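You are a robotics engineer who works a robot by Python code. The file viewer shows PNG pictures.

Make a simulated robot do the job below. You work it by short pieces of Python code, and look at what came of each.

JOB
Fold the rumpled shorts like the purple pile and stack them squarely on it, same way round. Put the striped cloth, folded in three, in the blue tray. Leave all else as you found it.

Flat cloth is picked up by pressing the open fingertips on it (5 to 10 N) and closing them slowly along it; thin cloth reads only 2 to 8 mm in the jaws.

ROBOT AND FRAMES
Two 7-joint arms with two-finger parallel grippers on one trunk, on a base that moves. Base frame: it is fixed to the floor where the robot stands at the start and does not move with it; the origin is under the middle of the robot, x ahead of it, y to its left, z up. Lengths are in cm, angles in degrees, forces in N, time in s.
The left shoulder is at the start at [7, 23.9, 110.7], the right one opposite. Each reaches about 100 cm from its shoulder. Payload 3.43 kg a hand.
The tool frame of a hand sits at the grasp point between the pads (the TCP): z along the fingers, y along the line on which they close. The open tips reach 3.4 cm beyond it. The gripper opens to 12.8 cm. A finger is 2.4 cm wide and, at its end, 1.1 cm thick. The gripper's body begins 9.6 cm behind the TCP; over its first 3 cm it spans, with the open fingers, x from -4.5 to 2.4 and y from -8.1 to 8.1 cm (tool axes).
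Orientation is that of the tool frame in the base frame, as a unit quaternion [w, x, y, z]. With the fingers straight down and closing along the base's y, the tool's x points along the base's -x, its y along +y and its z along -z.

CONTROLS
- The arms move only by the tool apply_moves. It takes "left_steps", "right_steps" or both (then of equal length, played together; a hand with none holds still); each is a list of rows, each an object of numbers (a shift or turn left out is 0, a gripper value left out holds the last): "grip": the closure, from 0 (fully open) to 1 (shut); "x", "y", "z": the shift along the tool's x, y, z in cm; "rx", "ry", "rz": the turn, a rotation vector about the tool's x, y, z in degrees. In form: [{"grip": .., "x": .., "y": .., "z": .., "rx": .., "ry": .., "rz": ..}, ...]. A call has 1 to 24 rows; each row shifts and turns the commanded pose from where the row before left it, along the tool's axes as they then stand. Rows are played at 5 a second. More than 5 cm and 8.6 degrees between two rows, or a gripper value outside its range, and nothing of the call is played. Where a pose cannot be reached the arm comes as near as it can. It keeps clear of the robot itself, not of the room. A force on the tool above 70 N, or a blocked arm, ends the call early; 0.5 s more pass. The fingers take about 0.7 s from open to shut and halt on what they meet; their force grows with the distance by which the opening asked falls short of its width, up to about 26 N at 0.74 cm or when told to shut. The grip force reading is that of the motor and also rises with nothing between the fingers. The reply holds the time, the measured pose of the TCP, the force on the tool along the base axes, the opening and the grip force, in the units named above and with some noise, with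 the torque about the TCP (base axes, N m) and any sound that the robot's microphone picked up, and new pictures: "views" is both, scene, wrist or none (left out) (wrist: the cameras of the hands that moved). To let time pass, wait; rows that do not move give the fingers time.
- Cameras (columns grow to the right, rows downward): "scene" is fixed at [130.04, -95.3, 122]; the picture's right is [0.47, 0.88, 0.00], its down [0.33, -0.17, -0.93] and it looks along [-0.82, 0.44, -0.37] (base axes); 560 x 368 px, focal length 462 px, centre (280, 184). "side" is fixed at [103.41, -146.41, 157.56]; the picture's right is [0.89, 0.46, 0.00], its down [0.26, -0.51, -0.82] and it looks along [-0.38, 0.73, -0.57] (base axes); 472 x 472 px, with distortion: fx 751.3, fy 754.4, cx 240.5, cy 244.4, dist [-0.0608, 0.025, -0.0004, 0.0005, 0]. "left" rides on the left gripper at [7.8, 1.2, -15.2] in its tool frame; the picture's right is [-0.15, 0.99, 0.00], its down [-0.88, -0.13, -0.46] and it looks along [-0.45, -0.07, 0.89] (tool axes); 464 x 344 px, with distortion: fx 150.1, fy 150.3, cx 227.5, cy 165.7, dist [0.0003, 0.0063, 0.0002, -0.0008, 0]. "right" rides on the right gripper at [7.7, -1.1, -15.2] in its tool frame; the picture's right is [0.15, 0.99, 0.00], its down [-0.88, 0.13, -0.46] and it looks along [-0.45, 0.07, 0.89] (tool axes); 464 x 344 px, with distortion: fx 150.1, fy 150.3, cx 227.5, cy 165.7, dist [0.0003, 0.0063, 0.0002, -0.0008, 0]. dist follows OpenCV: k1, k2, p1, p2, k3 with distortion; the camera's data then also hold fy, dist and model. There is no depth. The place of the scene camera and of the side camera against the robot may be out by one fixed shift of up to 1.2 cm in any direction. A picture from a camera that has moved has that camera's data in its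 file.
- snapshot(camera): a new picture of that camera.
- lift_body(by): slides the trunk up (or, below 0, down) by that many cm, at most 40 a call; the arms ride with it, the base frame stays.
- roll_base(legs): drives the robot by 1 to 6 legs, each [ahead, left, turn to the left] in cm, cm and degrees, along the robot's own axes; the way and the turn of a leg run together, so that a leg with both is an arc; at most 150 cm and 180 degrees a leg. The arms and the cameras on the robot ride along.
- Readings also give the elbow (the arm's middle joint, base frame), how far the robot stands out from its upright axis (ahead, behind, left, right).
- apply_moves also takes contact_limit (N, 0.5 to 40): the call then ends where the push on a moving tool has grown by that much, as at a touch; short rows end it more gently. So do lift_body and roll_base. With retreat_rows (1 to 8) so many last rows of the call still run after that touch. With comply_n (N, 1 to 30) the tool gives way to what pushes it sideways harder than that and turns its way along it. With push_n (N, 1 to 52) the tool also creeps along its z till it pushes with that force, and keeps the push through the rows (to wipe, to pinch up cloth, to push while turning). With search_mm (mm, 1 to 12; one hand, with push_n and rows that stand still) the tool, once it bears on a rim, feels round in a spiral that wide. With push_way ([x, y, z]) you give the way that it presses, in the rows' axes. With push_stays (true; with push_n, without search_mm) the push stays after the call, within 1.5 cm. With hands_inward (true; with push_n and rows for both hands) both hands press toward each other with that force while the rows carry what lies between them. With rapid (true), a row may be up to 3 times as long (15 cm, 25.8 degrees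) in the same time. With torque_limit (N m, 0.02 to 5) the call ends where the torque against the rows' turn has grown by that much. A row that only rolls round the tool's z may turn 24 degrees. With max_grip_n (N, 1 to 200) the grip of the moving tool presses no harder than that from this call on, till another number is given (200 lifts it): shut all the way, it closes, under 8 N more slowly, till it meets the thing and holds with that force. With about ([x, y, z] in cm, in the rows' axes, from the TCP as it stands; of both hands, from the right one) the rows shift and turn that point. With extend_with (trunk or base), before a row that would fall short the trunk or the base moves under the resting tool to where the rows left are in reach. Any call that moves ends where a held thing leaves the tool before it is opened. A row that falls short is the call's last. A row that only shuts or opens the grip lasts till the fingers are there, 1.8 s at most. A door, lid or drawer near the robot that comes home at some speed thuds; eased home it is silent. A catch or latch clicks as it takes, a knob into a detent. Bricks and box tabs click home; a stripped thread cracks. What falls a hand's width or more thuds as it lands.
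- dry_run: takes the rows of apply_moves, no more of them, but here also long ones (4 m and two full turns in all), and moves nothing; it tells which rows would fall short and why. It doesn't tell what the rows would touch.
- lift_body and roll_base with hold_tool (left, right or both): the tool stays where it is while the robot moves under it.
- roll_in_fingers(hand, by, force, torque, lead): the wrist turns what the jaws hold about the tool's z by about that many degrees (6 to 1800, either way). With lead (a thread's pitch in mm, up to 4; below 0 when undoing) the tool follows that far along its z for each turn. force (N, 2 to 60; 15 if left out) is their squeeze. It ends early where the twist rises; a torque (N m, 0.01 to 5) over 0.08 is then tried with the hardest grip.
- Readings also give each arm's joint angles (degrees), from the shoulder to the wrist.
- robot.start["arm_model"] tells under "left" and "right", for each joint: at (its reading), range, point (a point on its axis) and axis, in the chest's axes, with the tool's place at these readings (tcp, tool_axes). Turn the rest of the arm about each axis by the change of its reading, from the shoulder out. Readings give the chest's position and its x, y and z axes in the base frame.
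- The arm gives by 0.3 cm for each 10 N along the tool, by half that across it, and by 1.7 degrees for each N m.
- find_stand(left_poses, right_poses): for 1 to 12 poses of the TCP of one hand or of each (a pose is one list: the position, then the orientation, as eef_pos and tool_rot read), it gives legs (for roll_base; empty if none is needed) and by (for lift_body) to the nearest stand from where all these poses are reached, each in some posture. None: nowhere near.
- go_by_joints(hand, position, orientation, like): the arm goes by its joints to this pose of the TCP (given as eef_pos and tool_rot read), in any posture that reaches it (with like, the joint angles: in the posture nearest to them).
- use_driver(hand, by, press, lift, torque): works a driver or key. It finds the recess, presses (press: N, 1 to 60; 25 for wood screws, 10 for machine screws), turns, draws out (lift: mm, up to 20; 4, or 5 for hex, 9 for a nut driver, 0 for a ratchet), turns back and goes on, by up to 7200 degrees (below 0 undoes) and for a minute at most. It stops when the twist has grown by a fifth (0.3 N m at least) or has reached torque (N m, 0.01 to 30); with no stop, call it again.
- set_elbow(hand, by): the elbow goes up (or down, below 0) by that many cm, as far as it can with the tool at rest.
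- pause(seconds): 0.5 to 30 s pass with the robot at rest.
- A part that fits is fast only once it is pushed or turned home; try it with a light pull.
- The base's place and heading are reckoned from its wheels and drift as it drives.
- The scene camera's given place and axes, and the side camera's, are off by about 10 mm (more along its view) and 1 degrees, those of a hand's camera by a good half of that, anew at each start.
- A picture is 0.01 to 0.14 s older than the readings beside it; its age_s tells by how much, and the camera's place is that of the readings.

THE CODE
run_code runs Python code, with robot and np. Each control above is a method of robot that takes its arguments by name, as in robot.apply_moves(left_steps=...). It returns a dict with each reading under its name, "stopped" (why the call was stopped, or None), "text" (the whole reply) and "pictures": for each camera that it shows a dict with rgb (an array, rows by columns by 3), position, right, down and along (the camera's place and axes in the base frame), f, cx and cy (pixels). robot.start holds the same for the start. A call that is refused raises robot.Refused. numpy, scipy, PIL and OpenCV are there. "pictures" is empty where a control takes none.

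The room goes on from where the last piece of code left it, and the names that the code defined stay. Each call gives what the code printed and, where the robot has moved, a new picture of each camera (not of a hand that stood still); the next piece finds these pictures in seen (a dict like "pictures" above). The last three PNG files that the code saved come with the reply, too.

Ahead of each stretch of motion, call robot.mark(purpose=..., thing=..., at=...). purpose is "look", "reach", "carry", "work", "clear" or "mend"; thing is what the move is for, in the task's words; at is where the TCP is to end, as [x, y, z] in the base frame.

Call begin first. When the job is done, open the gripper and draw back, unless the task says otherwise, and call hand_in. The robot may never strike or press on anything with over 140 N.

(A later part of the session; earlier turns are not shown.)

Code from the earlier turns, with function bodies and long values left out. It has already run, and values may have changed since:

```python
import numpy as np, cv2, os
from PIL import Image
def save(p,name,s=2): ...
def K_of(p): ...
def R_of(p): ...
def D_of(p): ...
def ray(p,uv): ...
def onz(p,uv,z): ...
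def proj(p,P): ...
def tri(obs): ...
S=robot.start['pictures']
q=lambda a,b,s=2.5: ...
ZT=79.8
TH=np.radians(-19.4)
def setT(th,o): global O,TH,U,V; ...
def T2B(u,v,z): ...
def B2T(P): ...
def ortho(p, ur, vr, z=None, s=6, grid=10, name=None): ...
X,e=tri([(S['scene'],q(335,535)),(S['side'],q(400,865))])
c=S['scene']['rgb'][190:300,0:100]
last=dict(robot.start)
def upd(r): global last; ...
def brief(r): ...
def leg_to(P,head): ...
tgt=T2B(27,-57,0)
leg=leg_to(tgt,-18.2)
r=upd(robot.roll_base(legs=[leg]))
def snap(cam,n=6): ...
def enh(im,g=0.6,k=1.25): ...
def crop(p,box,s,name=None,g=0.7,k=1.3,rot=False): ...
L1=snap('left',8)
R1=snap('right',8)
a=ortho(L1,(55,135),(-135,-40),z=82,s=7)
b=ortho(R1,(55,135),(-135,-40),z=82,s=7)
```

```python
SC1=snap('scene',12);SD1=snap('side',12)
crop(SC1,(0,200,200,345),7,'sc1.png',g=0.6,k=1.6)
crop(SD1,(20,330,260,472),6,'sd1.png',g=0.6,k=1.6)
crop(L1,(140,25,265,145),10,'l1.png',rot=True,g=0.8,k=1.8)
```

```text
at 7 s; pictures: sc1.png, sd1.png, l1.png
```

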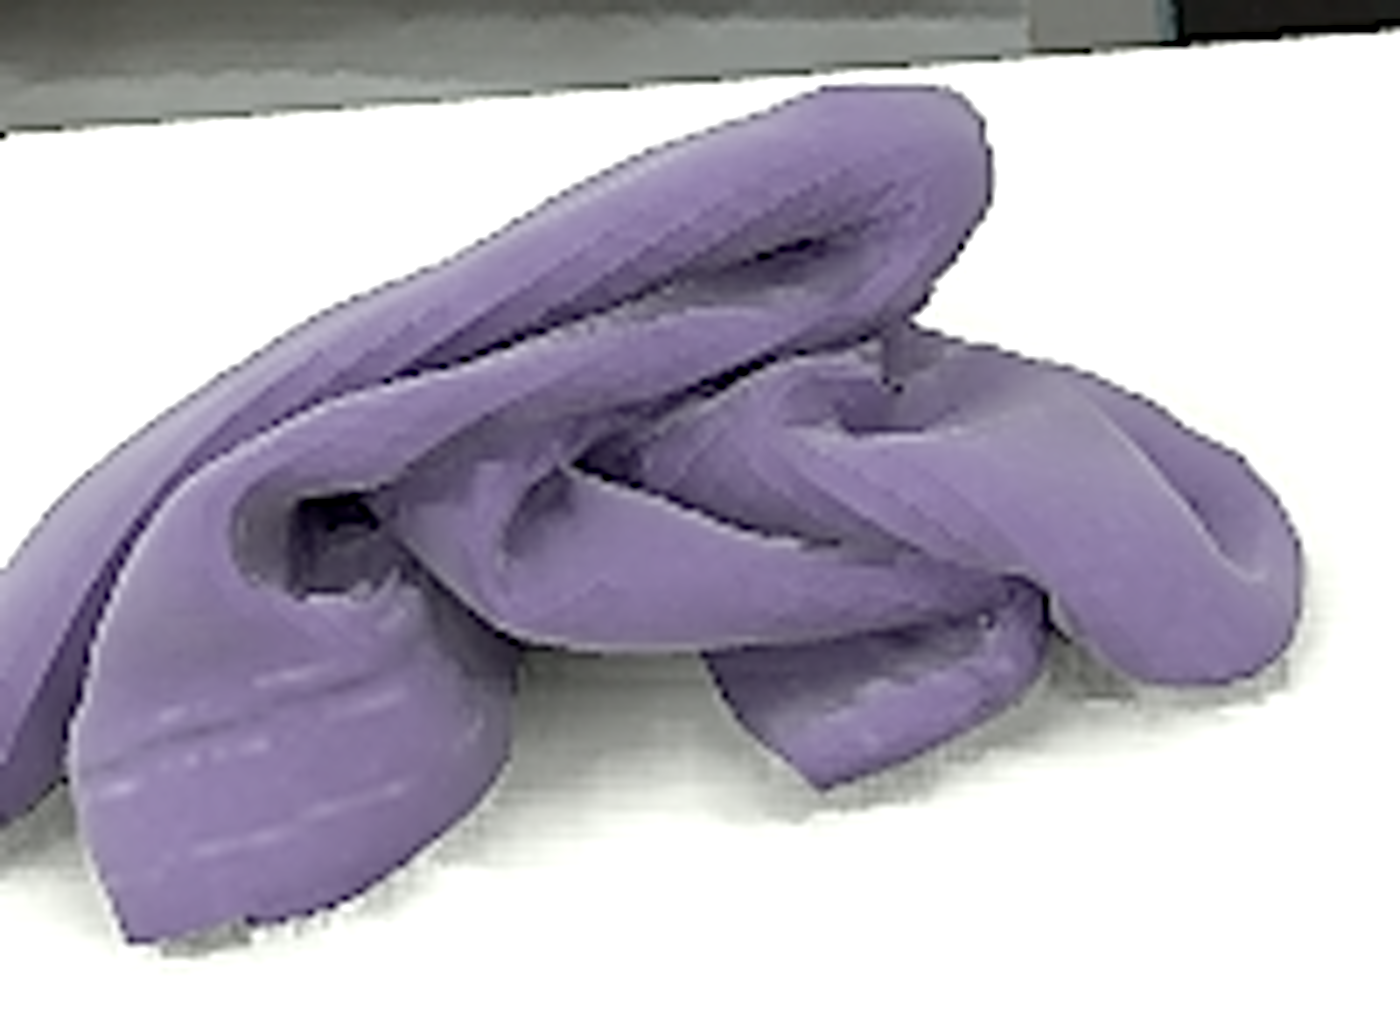

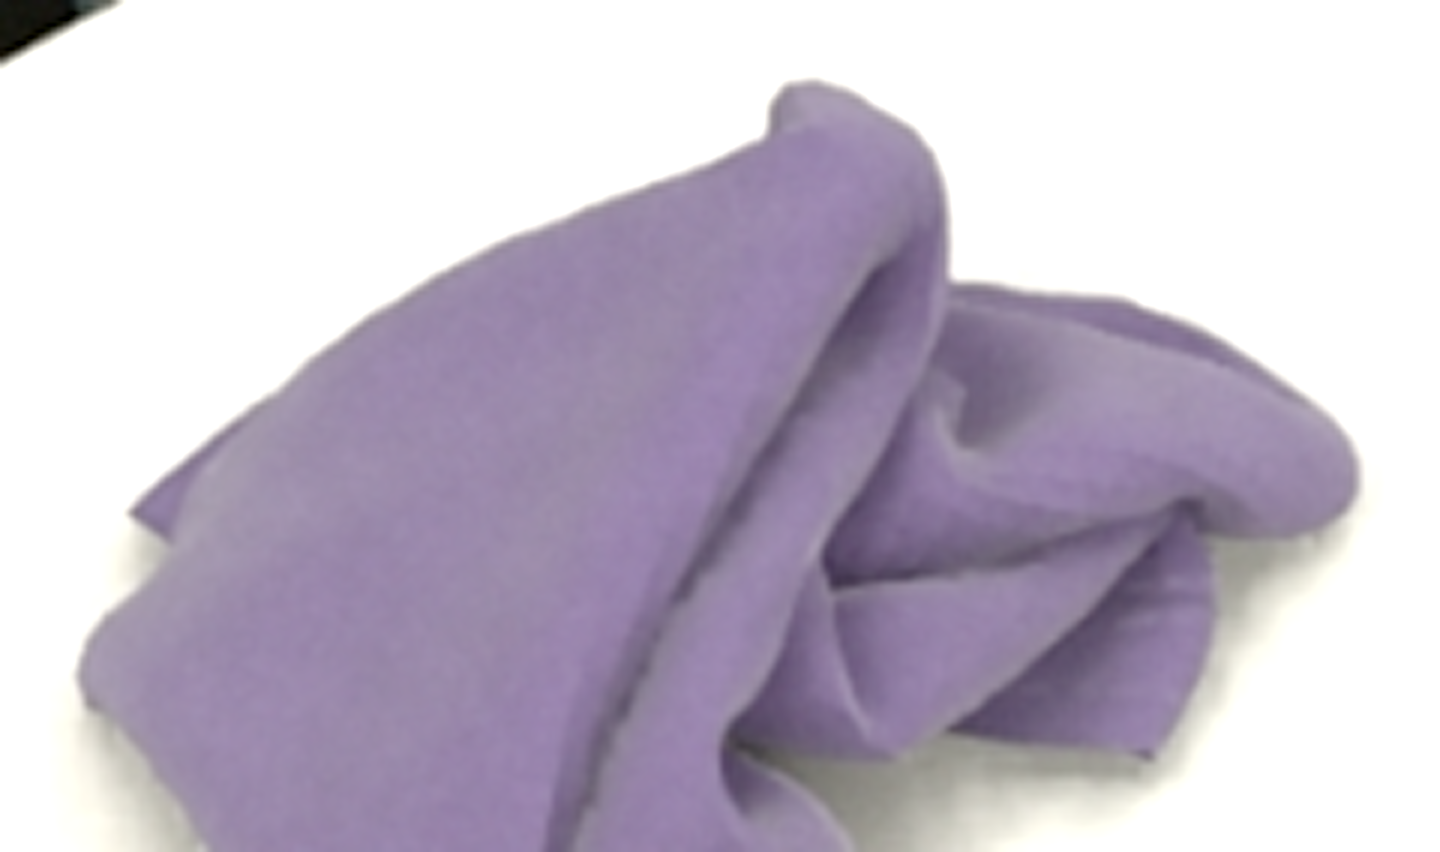

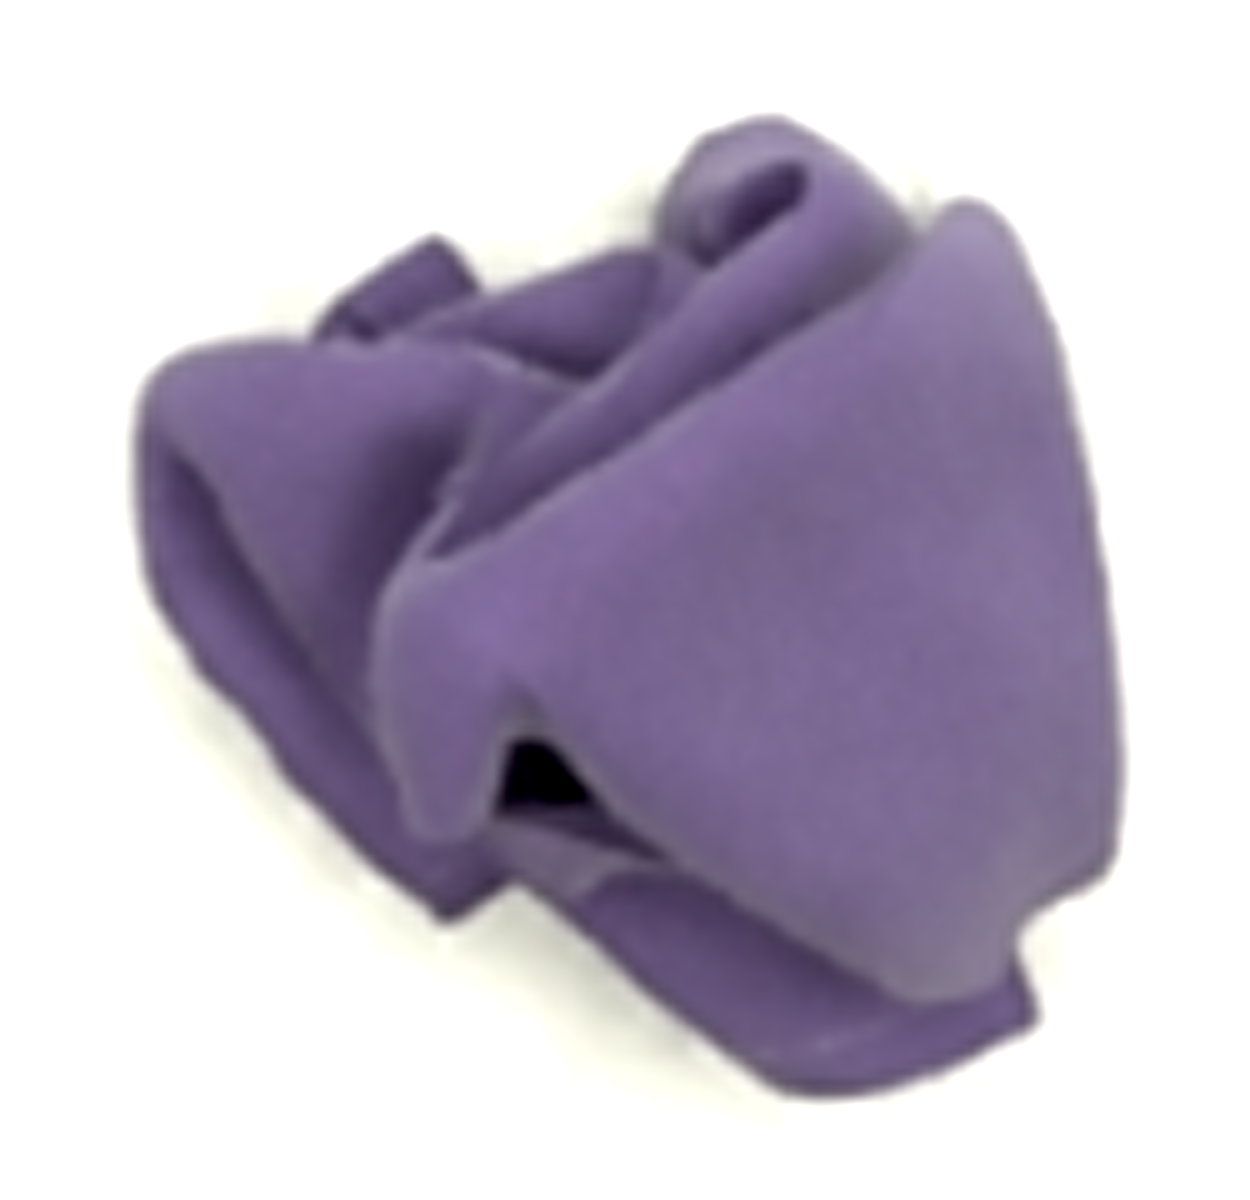

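```python
from scipy.spatial.transform import Rotation as Rot, Slerp
from scipy.optimize import least_squares
def q2R(qq): return Rot.from_quat([qq[1],qq[2],qq[3],qq[0]])
def R2q(R): x=R.as_quat(); return [float(x[3]),float(x[0]),float(x[1]),float(x[2])]
def RT(): return Rot.from_rotvec([0,0,TH])
RD=Rot.from_matrix(np.diag([-1.,1,-1]))
def ori(yaw=0,tilt=0,tdir=0):
    # fingers down, yawed about vertical (table frame); then fingers lean by tilt toward table direction tdir (0=+u, 90=+v)
    a=np.radians(tdir); ax=np.array([np.sin(a),-np.cos(a),0])
    return RT()*Rot.from_rotvec(ax*np.radians(tilt))*Rot.from_euler('z',yaw,degrees=True)*RD
def meas(h): return np.array(last[h+'_eef_pos'],float),q2R(last[h+'_tool_rot'])
def G(op): return float(np.clip(1-op/12.8,0,1))
def rows_from(p0,R0,poses):
    rows=[];p,R=p0,R0
    for P,Rn,g in poses:
        d=R.inv().apply(P-p); rv=(R.inv()*Rn).as_rotvec(degrees=True)
        row=dict(x=float(d[0]),y=float(d[1]),z=float(d[2]),rx=float(rv[0]),ry=float(rv[1]),rz=float(rv[2]))
        if g is not None: row['grip']=float(g)
        rows.append(row); p,R=P,Rn
    return rows
from scipy.interpolate import PchipInterpolator
def dense(h,wps,start=None):
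    p0,R0=start if start is not None else meas(h)
    Ps=[p0]+[T2B(*w[0]) for w in wps]; Rs=[R0]
    for w in wps: Rs.append(w[1] if len(w)>1 and w[1] is not None else Rs[-1])
    L=[max(np.linalg.norm(Ps[i+1]-Ps[i])/5,np.degrees((Rs[i].inv()*Rs[i+1]).magnitude())/8.6,1e-3) for i in range(len(wps))]
    s=np.concatenate([[0],np.cumsum(L)])
    return s,PchipInterpolator(s,np.array(Ps)) if len(s)>2 else (lambda t:Ps[0]+(Ps[1]-Ps[0])*t/s[1]),Slerp(s,Rot.concatenate(Rs)),(p0,R0)
def ease(n):
    w=np.ones(n)
    if n>=4: w[0]=w[-1]=0.5
    return np.cumsum(w)/w.sum()
def plan(spec,speed=0.85,n=None,grip=None,lim=1.0):
    # spec: {hand:[((u,v,z),R),...]}; grip:{hand:(opening cm, from fraction, to fraction)}
    D={h:dense(h,w) for h,w in spec.items()}
    nn=n or max(1,int(np.ceil(max(d[0][-1] for d in D.values())/speed)))
    while True:
        out={};ok=True;fr=ease(nn)
        for h,(s,fp,fR,st) in D.items():
            ts=np.clip(fr*s[-1],0,s[-1]); poses=[]
            for f,t in zip(fr,ts):
                g=None
                if grip and h in grip:
                    op,a,b=grip[h]; g0=G(last[h+'_opening'])
                    if f>a: g=g0+(G(op)-g0)*min(1,(f-a)/max(b-a,1e-6))
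                poses.append((np.array(fp(t)),fR(t),g))
            rows=rows_from(*st,poses); out[h+'_steps']=rows
            if any(np.linalg.norm([r['x'],r['y'],r['z']])>4.98*lim or np.linalg.norm([r['rx'],r['ry'],r['rz']])>8.55*lim for r in rows): ok=False
        if ok: return out
        nn+=1
def dry(pl):
    n=len(next(iter(pl.values())))
    if n>24:
        k=int(np.ceil(n/24)); pl2={}
        for key,rows in pl.items():
            new=[]
            for i in range(0,n,k):
                p=np.zeros(3);R=Rot.identity()
                for r in rows[i:i+k]:
                    p=p+R.apply([r['x'],r['y'],r['z']]);R=R*Rot.from_rotvec([r['rx'],r['ry'],r['rz']],degrees=True)
                rv=R.as_rotvec(degrees=True); new.append(dict(x=float(p[0]),y=float(p[1]),z=float(p[2]),rx=float(rv[0]),ry=float(rv[1]),rz=float(rv[2])))
            pl2[key]=new
        pl=pl2
    r=robot.dry_run(**pl); print('dry',n,'rows:',r['text']); return r
def run(pl,**kw):
    n=len(next(iter(pl.values()))); k=int(np.ceil(n/24)); m=int(np.ceil(n/k))
    for i in range(0,n,m):
        r=upd(robot.apply_moves(**{a:b[i:i+m] for a,b in pl.items()},**kw))
        if r.get('stopped'): break
    brief(r); return r
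def mark(p,t,uvz): robot.mark(purpose=p,thing=t,at=[float(x) for x in T2B(*uvz)])
# arm model
AM=robot.start['arm_model']
def chest():
    return np.array(last['chest position'],float),np.array(last['chest axes'],float).T
def fk(h,qd,ch=None):
    m=AM[h];R=np.eye(3);t=np.zeros(3);pts=[]
    for i in range(7):
        a=np.array(m['axis'][i]);a=a/np.linalg.norm(a);p=np.array(m['point'][i]);pts.append(R@p+t)
        Ri=Rot.from_rotvec(a*np.radians(qd[i]-m['at'][i])).as_matrix(); t=R@(p-Ri@p)+t; R=R@Ri
    c,C=ch or chest()
    return c+C@(R@np.array(m['tcp'])+t),Rot.from_matrix(C@R@np.array(m['tool_axes']).T),[c+C@x for x in pts]
for h in('left','right'):
    p,R,pts=fk(h,last[h+'_joint angles']); print(p-meas(h)[0],np.degrees((R.inv()*meas(h)[1]).magnitude()),pts[3],last[h+'_elbow'])
def uc(box,s,x,y,rot=False):
    x=(x+.5)/s-.5;y=(y+.5)/s-.5
    return (box[2]-1-x,box[3]-1-y) if rot else (box[0]+x,box[1]+y)
X,e=tri([(SC1,uc((0,200,200,345),7,820,790)),(SD1,uc((20,330,260,472),6,1150,757)),(L1,uc((140,25,265,145),10,435,237,True))]);print('A',B2T(X),e)
bl=(0,0,270,250);br=(165,95,385,225)
for a,b in [((680,620),(735,205)),((965,572),(1032,220)),((1200,650),(1198,328)),((1087,673),(1073,322))]:
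    X,e=tri([(L1,uc(bl,5,*a,True)),(R1,uc(br,6,*b,True))]);print('pile',B2T(X).round(1),e)
pl=plan({'left':[((101,-60,100),ori(25))],'right':[((88,-106,101),ori(0))]});dry(pl);
```

```text
[-0.26566138  0.32141704  0.31943758] 0.344634721799252 [ 62.37602436 -57.07324215 133.38290922] [62.4, -56.9, 133.3]
[-0.24773638  0.3219133   0.30061189] 0.3071337987961661 [  -3.06137136 -128.88851926  132.08993627] [-3.1, -128.8, 132.1]
A [ 95.76758783 -64.76493951  80.1878772 ] [array([-7.9,  3.1]), array([ 0.8, -2.9]), array([ 2.3, -1.1])]
pile [ 92.1 -91.8  82.5] [array([ 1.1, -3.7]), array([-1.8,  2.7])]
pile [  92.7 -110.    83.2] [array([ 1.1, -2.5]), array([-1.2,  1.9])]
pile [  86.6 -120.1   83.4] [array([ 1.4, -2.7]), array([-1.4,  2.1])]
pile [  86.1 -113.1   83.3] [array([ 1.2, -3.1]), array([-1.5,  2.3])]
dry 6 rows: every row is in reach
at 7 s; pictures: scene, side
```

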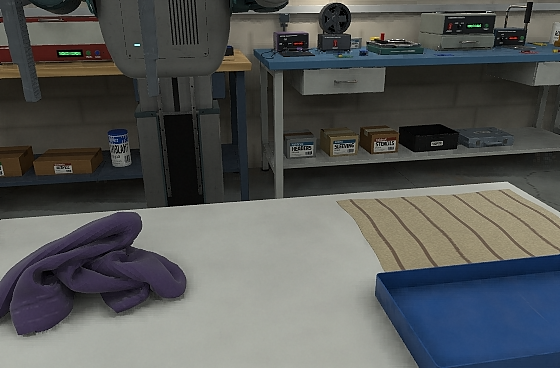

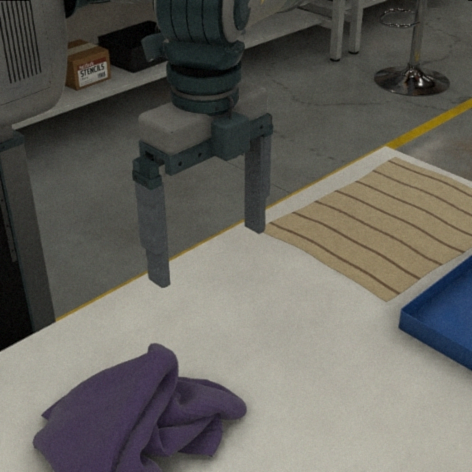

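```python
mark('reach','waistband corner of the shorts',(101,-61,99))
r=run(plan({'left':[((101,-61,99),ori(25))],'right':[((88,-103,100),ori(0))]},speed=0.7))
L2=snap('left',8);R2=snap('right',8)
crop(L2,(110,0,350,220),6,'l2.png',rot=True,g=0.8,k=1.7)
crop(R2,(110,0,464,220),4,'r2.png',rot=True,g=0.8,k=1.7)
```

```text
t 9.7 stopped: None
  left T [100.9 -60.9  99.1] F [-0.2, 0.0, -0.2] open 12.8 gf 0.2 q [88.7, 0.6, -91.9, 54.1, 89.9, -87.6, 78.3]
  right T [  87.8 -102.9  100.2] F [0.4, 0.5, 0.3] open 12.8 gf 0.1 q [-52.7, 129.9, 27.7, 95.2, 113.6, -58.4, 25.5]
at 10 s; pictures: scene, right, left, side, l2.png, r2.png
```

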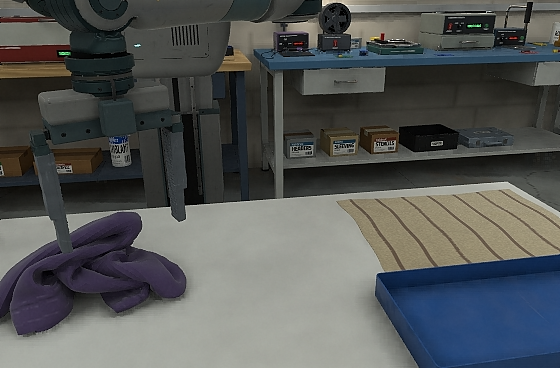

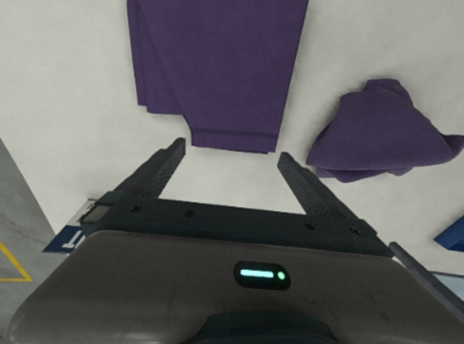

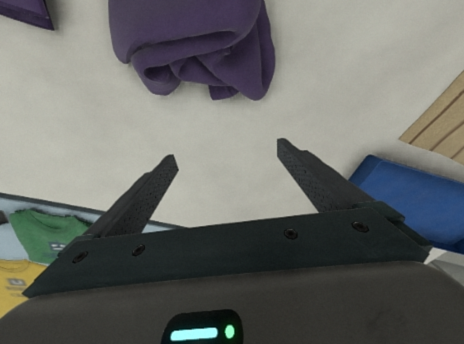

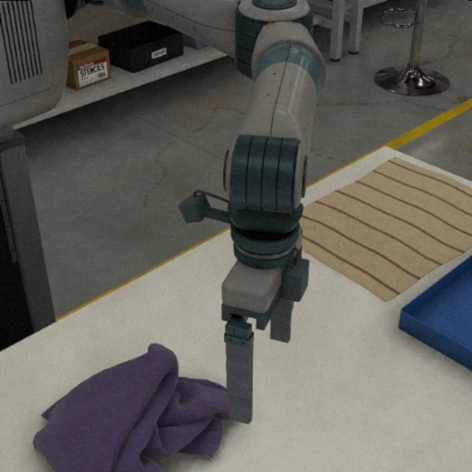

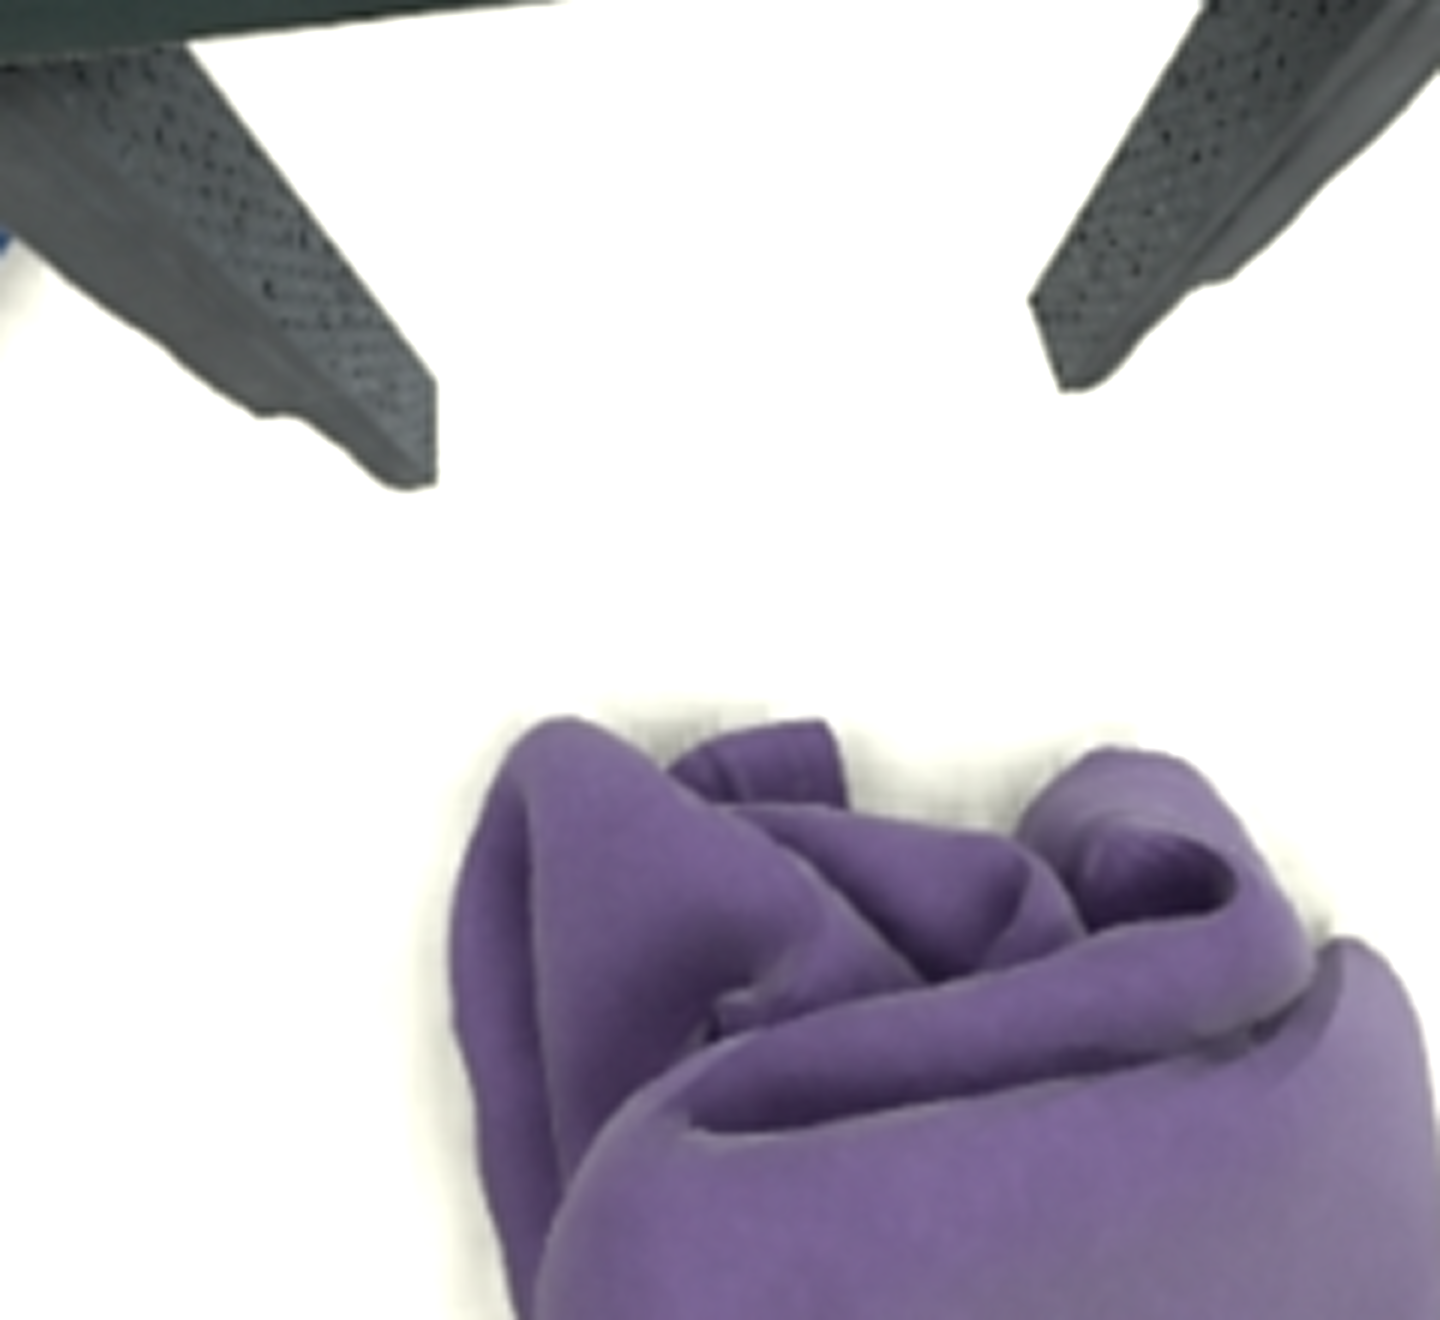

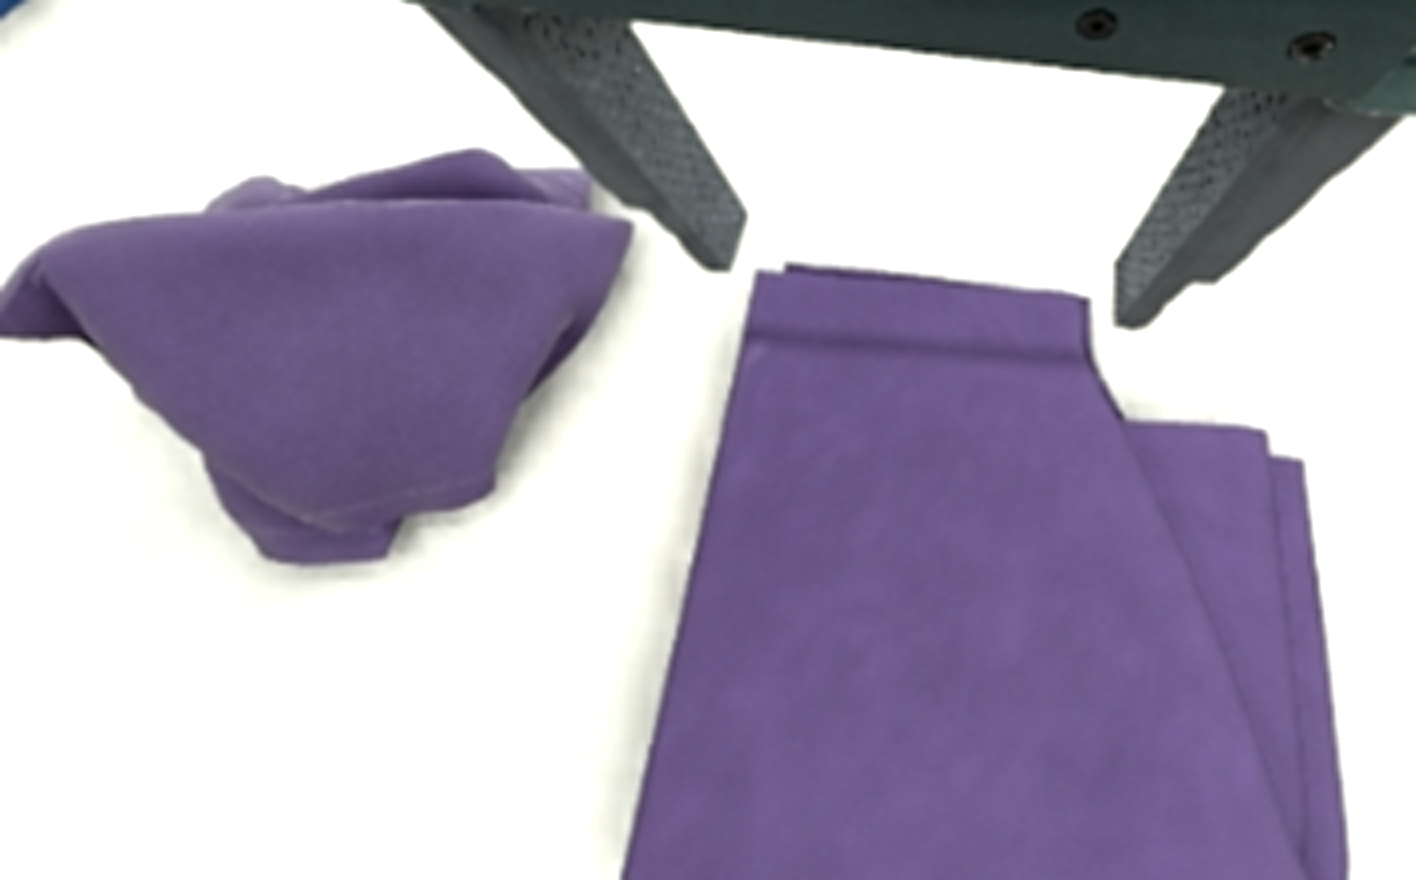

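```python
PICS={'L0':S['left'],'R0':S['right'],'L1':L1,'R1':R1,'L2':L2,'R2':R2,'SC':SC1,'SD':SD1}
OBS=[ # name,pic,uv
('cA','SC',q(842,502)),('cA','L0',q(98,195)),('cA','SD',(260,229.5)),('cA','R0',q(660,458)),
('cB','SC',q(1272,473)),('cB','L0',q(628,300)),('cB','SD',(395,157)),
('tN','SC',q(1268,455)),('tN','L0',q(677,245)),('tN','SD',(386,146.5)),('tN','R0',q(976,566)),
('cC','L0',q(202,497)),('cC','SD',(387,301)),('cC','L1',(365.5,84)),('cC','L2',(398,139)),('cC','R1',(422,208)),
('tr1','SC',q(943,684)),('tr1','L0',q(151,553)),('tr1','SD',(401,310)),('tr1','L1',(347.5,106)),('tr1','L2',(371,155)),
('A','SC',(117.1,312.9)),('A','SD',(211.7,456.2)),('A','L1',(221,121)),('A','L2',uc((110,0,350,220),6,825,718,True)),
('p1','L1',uc(bl,5,680,620,True)),('p1','R1',uc(br,6,735,205,True)),('p1','R2',uc((110,0,464,220),4,756,270,True)),('p1','L2',(53,29)),
('p3','L1',uc(bl,5,1200,650,True)),('p3','R1',uc(br,6,1198,328,True)),('p3','R2',uc((110,0,464,220),4,1266,431,True)),
('p4','L1',uc(bl,5,1243,667,True)),('p4','R2',uc((110,0,464,220),4,1302,459,True)),
('h1','L1',uc((140,25,265,145),10,1040,1018,True)),('h1','R1',uc(br,6,412,428,True)),('h1','R2',uc((110,0,464,220),4,387,556,True)),('h1','SD',uc((20,330,260,472),6,130,513)),
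]
for pic in('L1',): OBS+=[('f--',pic,(172.5,154.5)),('f+-',pic,(177.5,169.5)),('f-+',pic,(277,139)),('f++',pic,(277,156))]
for pic in('R1',): OBS+=[('f--',pic,(184.5,138)),('f+-',pic,(185,154)),('f-+',pic,(281,152)),('f++',pic,(277.5,166))]
def montage(obs,w=9,s=8,cols=9,name='m.png',extra=None):
    tiles=[]
    for i,(n,pic,uv) in enumerate(obs):
        p=PICS[pic];a=p.get('f32',p['rgb']).astype(np.float32)
        M=np.array([[1/s,0,uv[0]-w],[0,1/s,uv[1]-w]],np.float32)
        t=cv2.warpAffine(a,M,(2*w*s,2*w*s),flags=cv2.INTER_CUBIC|cv2.WARP_INVERSE_MAP)
        t=np.clip((t-t.min())/(t.max()-t.min()+1e-6),0,1)**0.8*255;t=t.astype(np.uint8).copy()
        cv2.drawMarker(t,(w*s,w*s),(255,0,0),cv2.MARKER_CROSS,12,1); cv2.putText(t,f'{i} {n} {pic}',(2,12),0,0.45,(255,255,0),1)
        tiles.append(cv2.copyMakeBorder(t,1,1,1,1,cv2.BORDER_CONSTANT))
    while len(tiles)%cols: tiles.append(np.zeros_like(tiles[0]))
    Image.fromarray(np.vstack([np.hstack(tiles[i:i+cols]) for i in range(0,len(tiles),cols)])).save(name)
montage(OBS)
```

```text
at 10 s; pictures: m.png
```

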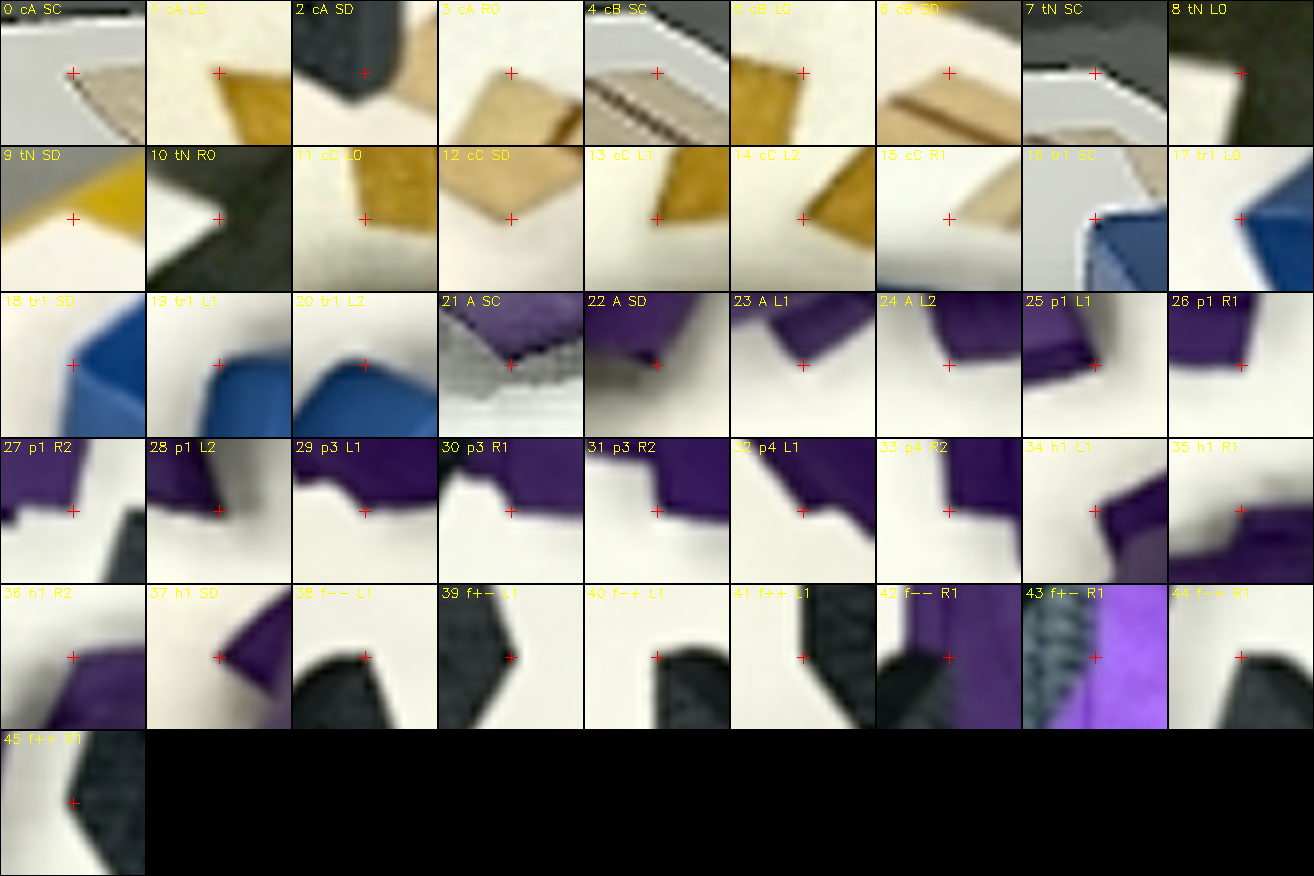

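```python
SC2=snap('scene',6);SD2=snap('side',6)
PICS.update(SC0=S['scene'],SD0=S['side'],SC2=SC2,SD2=SD2)
def pose_from_cam(p,h):
    # tool pose from told camera pose, using fixed told mount
    Rm,tm=MOUNT[h]; Rc=Rot.from_matrix(R_of(p).T); Rt=Rc*Rm.inv(); return np.array(p['position'])-Rt.apply(tm),Rt
MOUNT={}
for h in('left','right'):
    Rt=q2R(robot.start[h+'_tool_rot']);pt=np.array(robot.start[h+'_eef_pos']);p=S[h]
    MOUNT[h]=(Rt.inv()*Rot.from_matrix(R_of(p).T),Rt.inv().apply(p['position']-pt))
TIP=[ # pic, hand pic, hand, tool point, uv
('SD0','R0','right',(0,-7.5,3.4),q(355,478)),('SD0','R0','right',(0,6.4,3.4),q(464,389)),('SD0','L0','left',(0,-7.5,3.4),q(971,277)),
('SC0','R0','right',(-1.2,-6.95,3.4),q(604,344)),('SC0','R0','right',(-1.2,6.95,3.4),q(741,324)),('SC0','L0','left',(-1.2,6.95,3.4),q(1329,307)),
('SD','L1','left',(0,-7.5,3.4),(157,284.5)),('SD','L1','left',(0,6.4,3.4),(253,231)),
('SD2','L2','left',(0,-7.5,3.4),(240.5,421)),('SD2','L2','left',(0,6.4,3.4),(281,340.5)),
('SC2','L2','left',(-1.2,-6.95,3.4),(66,252)),('SC2','L2','left',(-1.2,6.95,3.4),(182,220.5))]
montage([(str(t[3]),t[0],t[4]) for t in TIP],w=14,s=8,cols=6)
```

```text
at 10 s; pictures: m.png
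```

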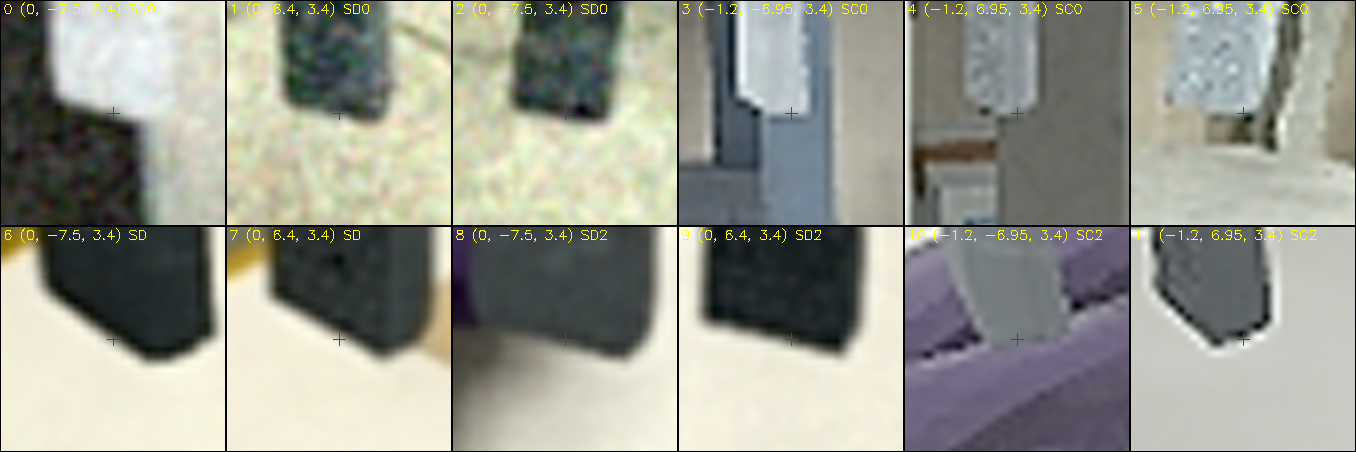

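```python
def adj(lst,i,dx,dy):
    t=list(lst[i]);t[-1]=(t[-1][0]+dx,t[-1][1]+dy);lst[i]=tuple(t)
for i,d in {0:(-1.5,-.5),1:(-1,-.2),2:(-.5,0),3:(-.5,0),4:(-.5,0),5:(0,0),6:(-2,-1.5),7:(-1.5,-1.5),8:(-2.5,0),9:(-2,-.3),10:(1,0.5),11:(0,-.3)}.items(): adj(TIP,i,*d)
OBS[2]=('cA','SD0',(258.6,229.3))
adj(OBS,3,-1,-.5);adj(OBS,9,0,-.8);adj(OBS,10,.7,-.3);adj(OBS,12,-.5,.7);adj(OBS,26,.6,.4);adj(OBS,15,0,.3);adj(OBS,28,.7,.7)
OBS=[o for o in OBS if not(o[0]=='tr1' and o[1] in('L1','L2'))]
HAND=lambda pic:{'L':'left','R':'right'}.get(pic[0])
def corr_cam(p,d):
    R=Rot.from_matrix(R_of(p).T); o=dict(p); o['position']=np.array(p['position'])+R.apply(d[:3])
    M=(R*Rot.from_rotvec(d[3:],degrees=True)).as_matrix().T; o['right'],o['down'],o['along']=M; return o
def planar(p,w):
    R=Rot.from_euler('z',w[2],degrees=True);o=dict(p);o['position']=R.apply(p['position'])+np.array([w[0],w[1],0])
    for k in('right','down','along'): o[k]=R.apply(p[k])
    return o
FT={'f--':(1.2,-6.4,3.4),'f+-':(-1.2,-6.4,3.4),'f-+':(1.2,6.4,3.4),'f++':(-1.2,6.4,3.4)}
names=sorted({o[0] for o in OBS if o[0] not in FT})
X0=np.array([tri([(PICS[o[1]],o[2]) for o in OBS if o[0]==n])[0] for n in names])
def unpack(x): return dict(left=x[0:6],right=x[6:12],scene=x[12:18],side=x[18:24]),x[24:27],x[27],x[28:].reshape(-1,3)
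def camof(pic,C,w):
    p=PICS[pic];h=HAND(pic)
    c=corr_cam(p,C[h or {'SC':'scene','SD':'side'}[pic[:2]]])
    return planar(c,w) if pic in('L0','R0') else c
def res(x,show=False):
    C,w,zt,X=unpack(x);r=[];cams={k:camof(k,C,w) for k in PICS}
    for n,pic,uv in OBS:
        if n in FT:
            t,R=pose_from_cam(PICS[pic],HAND(pic));P=t+R.apply(FT[n]);sg=1.0
        else: P=X[names.index(n)];sg=0.5 if n!='tr1' else 1.2
        e=proj(cams[pic],P)[0]-uv;r+=list(e/sg)
        if show: print(n,pic,e.round(1),end='; ')
    for pic,hp,h,tp,uv in TIP:
        pp=planar(PICS[hp],w) if hp in('L0','R0') else PICS[hp]
        t,R=pose_from_cam(pp,h);e=proj(cams[pic],t+R.apply(tp))[0]-uv;r+=list(e/1.0)
        if show: print('tip',pic,e.round(1),end='; ')
    for k in('left','right'): r+=list(C[k][:3]/0.4)+list(C[k][3:]/0.6)
    for k in('scene','side'): r+=list(C[k][:3]/1.2)+list(C[k][3:]/1.0)
    r+=list(w/np.array([1,1,0.6]))
    for n,dz in(('cA',.2),('cB',.2),('cC',.2),('tN',0)): r.append((X[names.index(n)][2]-zt-dz)/0.15)
    return np.array(r)
sol=least_squares(res,np.concatenate([np.zeros(27),[80],X0.ravel()]),loss='soft_l1')
CAL,W0,zt,X=unpack(sol.x);res(sol.x,True);print()
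for k in CAL: print(k,CAL[k].round(2))
print(W0,zt)
for n,P in zip(names,X): print(n,B2T(P).round(2))
```

```text
cA SC [-0.   0.7]; cA L0 [-0.2 -0.2]; cA SD0 [ 0.2 -0.1]; cA R0 [0.1 0.2]; cB SC [-0.2  0. ]; cB L0 [-0.  -0.1]; cB SD [ 0.3 -0.1]; tN SC [ 0.2 -0.2]; tN L0 [0.  0.3]; tN SD [-0.5  0.1]; tN R0 [ 0.1 -0. ]; cC L0 [0.3 0.3]; cC SD [-0.1  0. ]; cC L1 [-0.1  0.3]; cC L2 [ 0.  -0.3]; cC R1 [ 0.1 -0.3]; tr1 SC [-0.1  0.1]; tr1 L0 [-0.4 -0.7]; tr1 SD [ 0.5 -0.2]; A SC [-0.6 -0.1]; A SD [0.  0.2]; A L1 [ 0.6 -0.2]; A L2 [0.6 0. ]; p1 L1 [ 2.9 -0.3]; p1 R1 [-0.2  1.5]; p1 R2 [-0.6  3.4]; p1 L2 [ 0.2 -0.7]; p3 L1 [-0.1  0.2]; p3 R1 [-0.3 -0.1]; p3 R2 [ 0.3 -0.1]; p4 L1 [-0.   0.4]; p4 R2 [ 0.1 -0.2]; h1 L1 [-0.2  0.3]; h1 R1 [-0.1 -0.6]; h1 R2 [ 0.2 -0. ]; h1 SD [ 0.1 -0. ]; f-- L1 [-0.3 -0.5]; f+- L1 [0.5 1. ]; f-+ L1 [-2.1 -0.4]; f++ L1 [-1.9  0.8]; f-- R1 [ 0.5 -0.5]; f+- R1 [-0.2  0.6]; f-+ R1 [ 0.1 -1.2]; f++ R1 [-1.6  0.5]; tip SD0 [ 0.4 -0.3]; tip SD0 [-0.5 -0.3]; tip SD0 [-0.1  0.4]; tip SC0 [-0.3  0.2]; tip SC0 [ 0.2 -0.3]; tip SC0 [ 0.6 -0.6]; tip SD [-0.  -0.2]; tip SD [-0.2 -0.2]; tip SD2 [0.2 0.1]; tip SD2 [-0.8  0.1]; tip SC2 [2. 0.]; tip SC2 [0.3 0.1]; 
left [ 0.49 -0.27  1.11 -0.1  -0.13  0.5 ]
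right [-0.79  0.04 -0.19 -0.53  0.06  0.19]
scene [-0.52 -0.03 -1.35 -0.21 -0.06  0.46]
side [-0.16 -0.39 -0.52  0.08  0.21 -0.28]
[ 0.15927651 -0.35245792 -0.03821609] 79.71405352589306
A [ 96.22 -64.8   80.5 ]
cA [ 62.85 -22.13  79.87]
cB [63.71 19.9  79.9 ]
cC [ 92.64 -22.46  80.06]
h1 [ 74.92 -76.9   80.55]
p1 [ 93.28 -91.15  81.41]
p3 [  87.17 -120.85   81.98]
p4 [  86.03 -122.67   81.82]
tN [58.82 22.97 79.67]
tr1 [ 97.76 -26.15  83.54]
at 10 s; pictures: none, as the robot has not moved
```

```python
OBS=[o for o in OBS if not(o[0]=='p1' and o[1][0]=='L')]
sol=least_squares(res,sol.x,loss='soft_l1');CAL,W0,zt,X=unpack(sol.x)
for k in CAL: print(k,CAL[k].round(2))
print(W0,zt)
for n,P in zip(names,X): print(n,B2T(P).round(2))
def cc(p,cam): return corr_cam(p,CAL[cam])
def E(im,g=0.8,k=1.7): return enh(im,g,k)
a=ortho(cc(R1,'right'),(60,100),(-128,-86),z=82.3,s=16,grid=5);b=ortho(cc(R2,'right'),(60,100),(-128,-86),z=82.3,s=16,grid=5)
Image.fromarray(E(np.hstack([a,b]))).save('pile.png')
ims=[ortho(cc(p,c),(86,102),(-80,-54),z=80.4,s=26,grid=2) for p,c in((L2,'left'),(L1,'left'),(SD1,'side'),(SC1,'scene'))]
Image.fromarray(E(np.vstack([np.hstack(ims[:2]),np.hstack(ims[2:])]))).save('map.png')
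```

```text
left [ 0.43 -0.23  1.14 -0.01 -0.1   0.44]
right [-0.8   0.08 -0.16 -0.38  0.09  0.19]
scene [-0.47  0.02 -1.34 -0.16 -0.1   0.51]
side [-0.06 -0.38 -0.53  0.09  0.15 -0.22]
[ 0.12261705 -0.30359437 -0.07064453] 79.68517338649833
A [ 96.21 -64.83  80.52]
cA [ 62.8  -22.15  79.86]
cB [63.67 19.86 79.87]
cC [ 92.6  -22.47  80.01]
h1 [ 74.88 -76.93  80.58]
p1 [ 92.22 -91.38  81.68]
p3 [  87.15 -120.87   81.92]
p4 [  86.02 -122.68   81.79]
tN [58.76 22.93 79.63]
tr1 [ 97.72 -26.16  83.5 ]
at 10 s; pictures: pile.png, map.png
```

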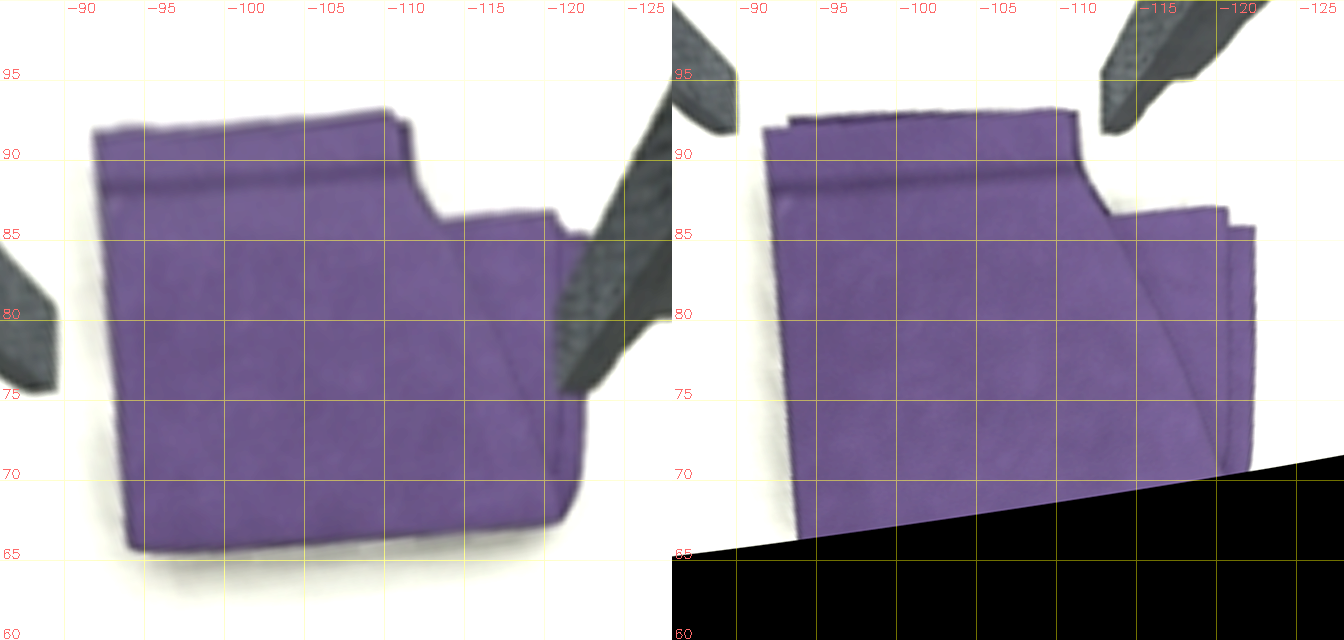

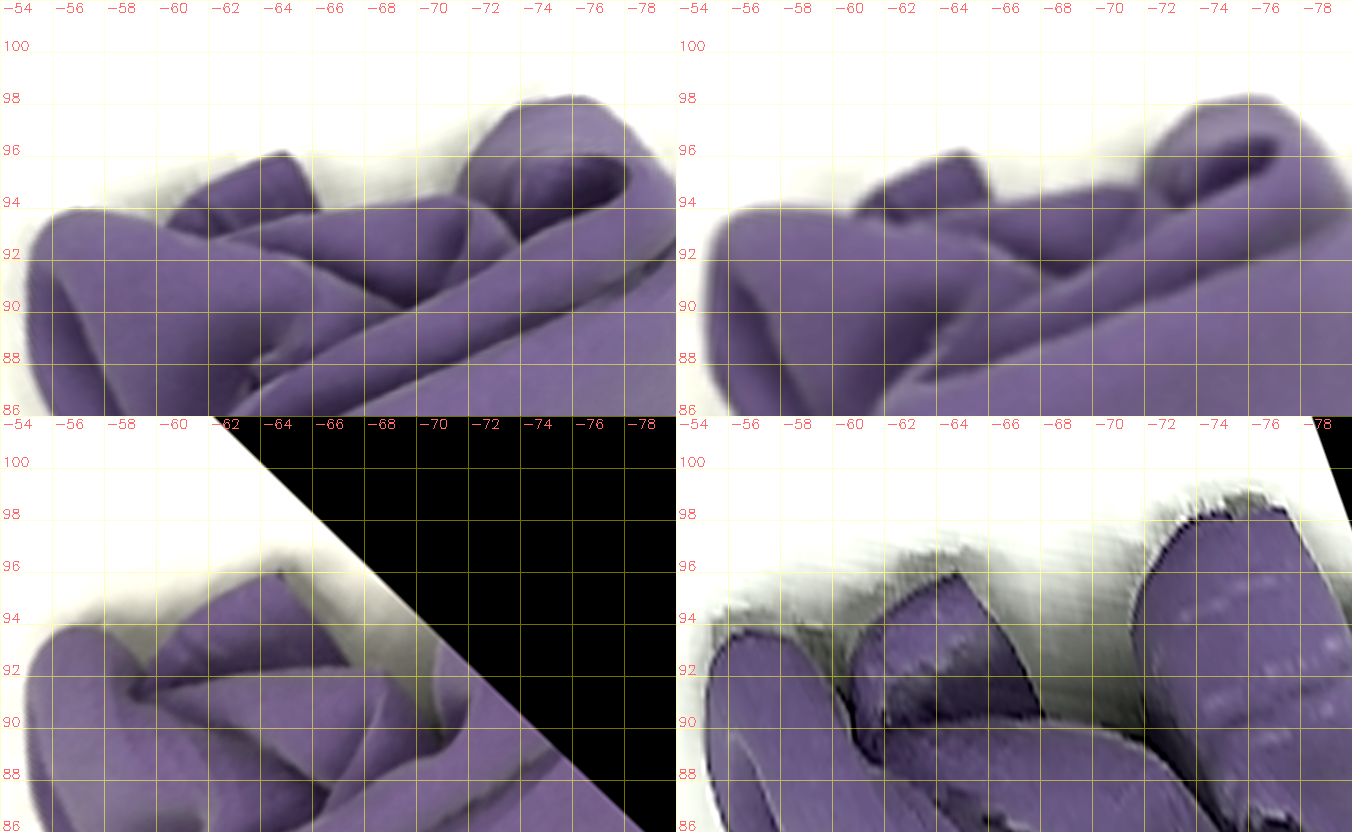

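```python
ZT=79.75
PILE=dict(wl=(92.0,-91.7),wr=(93.2,-111.0),nl=(65.6,-94.0),nr=(67.3,-121.0),leg=(87.1,-120.8))
mark('reach','waistband corner of the shorts',(94.4,-63.1,83.3))
r=run(plan({'left':[((94.6,-63.1,89.5),ori(28))]},speed=0.6,grip={'left':(4.2,0,1)}))
def draw_tips(im,ur,vr,s,h,op=None,uvz=None,R=None):
    p,Rm=meas(h); 
    if uvz is not None: p=T2B(*uvz)
    if R is not None: Rm=R
    op=last[h+'_opening'] if op is None else op
    for sg in(-1,1):
        pts=[B2T(p+Rm.apply([x,sg*(op/2+y),3.4])) for x,y in((-1.2,0),(1.2,0),(1.2,1.1),(-1.2,1.1))]
        cv2.polylines(im,[np.array([[(vr[1]-a[1])*s,(ur[1]-a[0])*s] for a in pts]).astype(np.int32)],True,(255,0,0),1)
    return im
L3=snap('left',6);SD3=snap('side',4);SC3=snap('scene',4)
ur,vr=(86,102),(-80,-54)
ims=[draw_tips(E(ortho(cc(p,c),ur,vr,z=80.3,s=26,grid=2)),ur,vr,26,'left') for p,c in((L3,'left'),(L2,'left'),(SD3,'side'),(SC3,'scene'))]
Image.fromarray(np.vstack([np.hstack(ims[:2]),np.hstack(ims[2:])])).save('map.png')
crop(L3,(150,50,310,190),8,'l3.png',rot=True,g=0.8,k=1.7);
```

```text
t 11.0 stopped: None
  left T [ 94.6 -63.1  89.5] F [0.2, -0.2, 0.5] open 4.16 gf 0.0 q [81.4, 3.1, -95.5, 67.8, 84.0, -80.7, 93.3]
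  right T [  87.8 -102.9  100.2] F [0.6, 0.4, 0.2] open 12.8 gf 0.1 q [-52.8, 129.9, 27.7, 95.1, 113.6, -58.3, 25.4]
at 11 s; pictures: scene, left, side, map.png, l3.png
```

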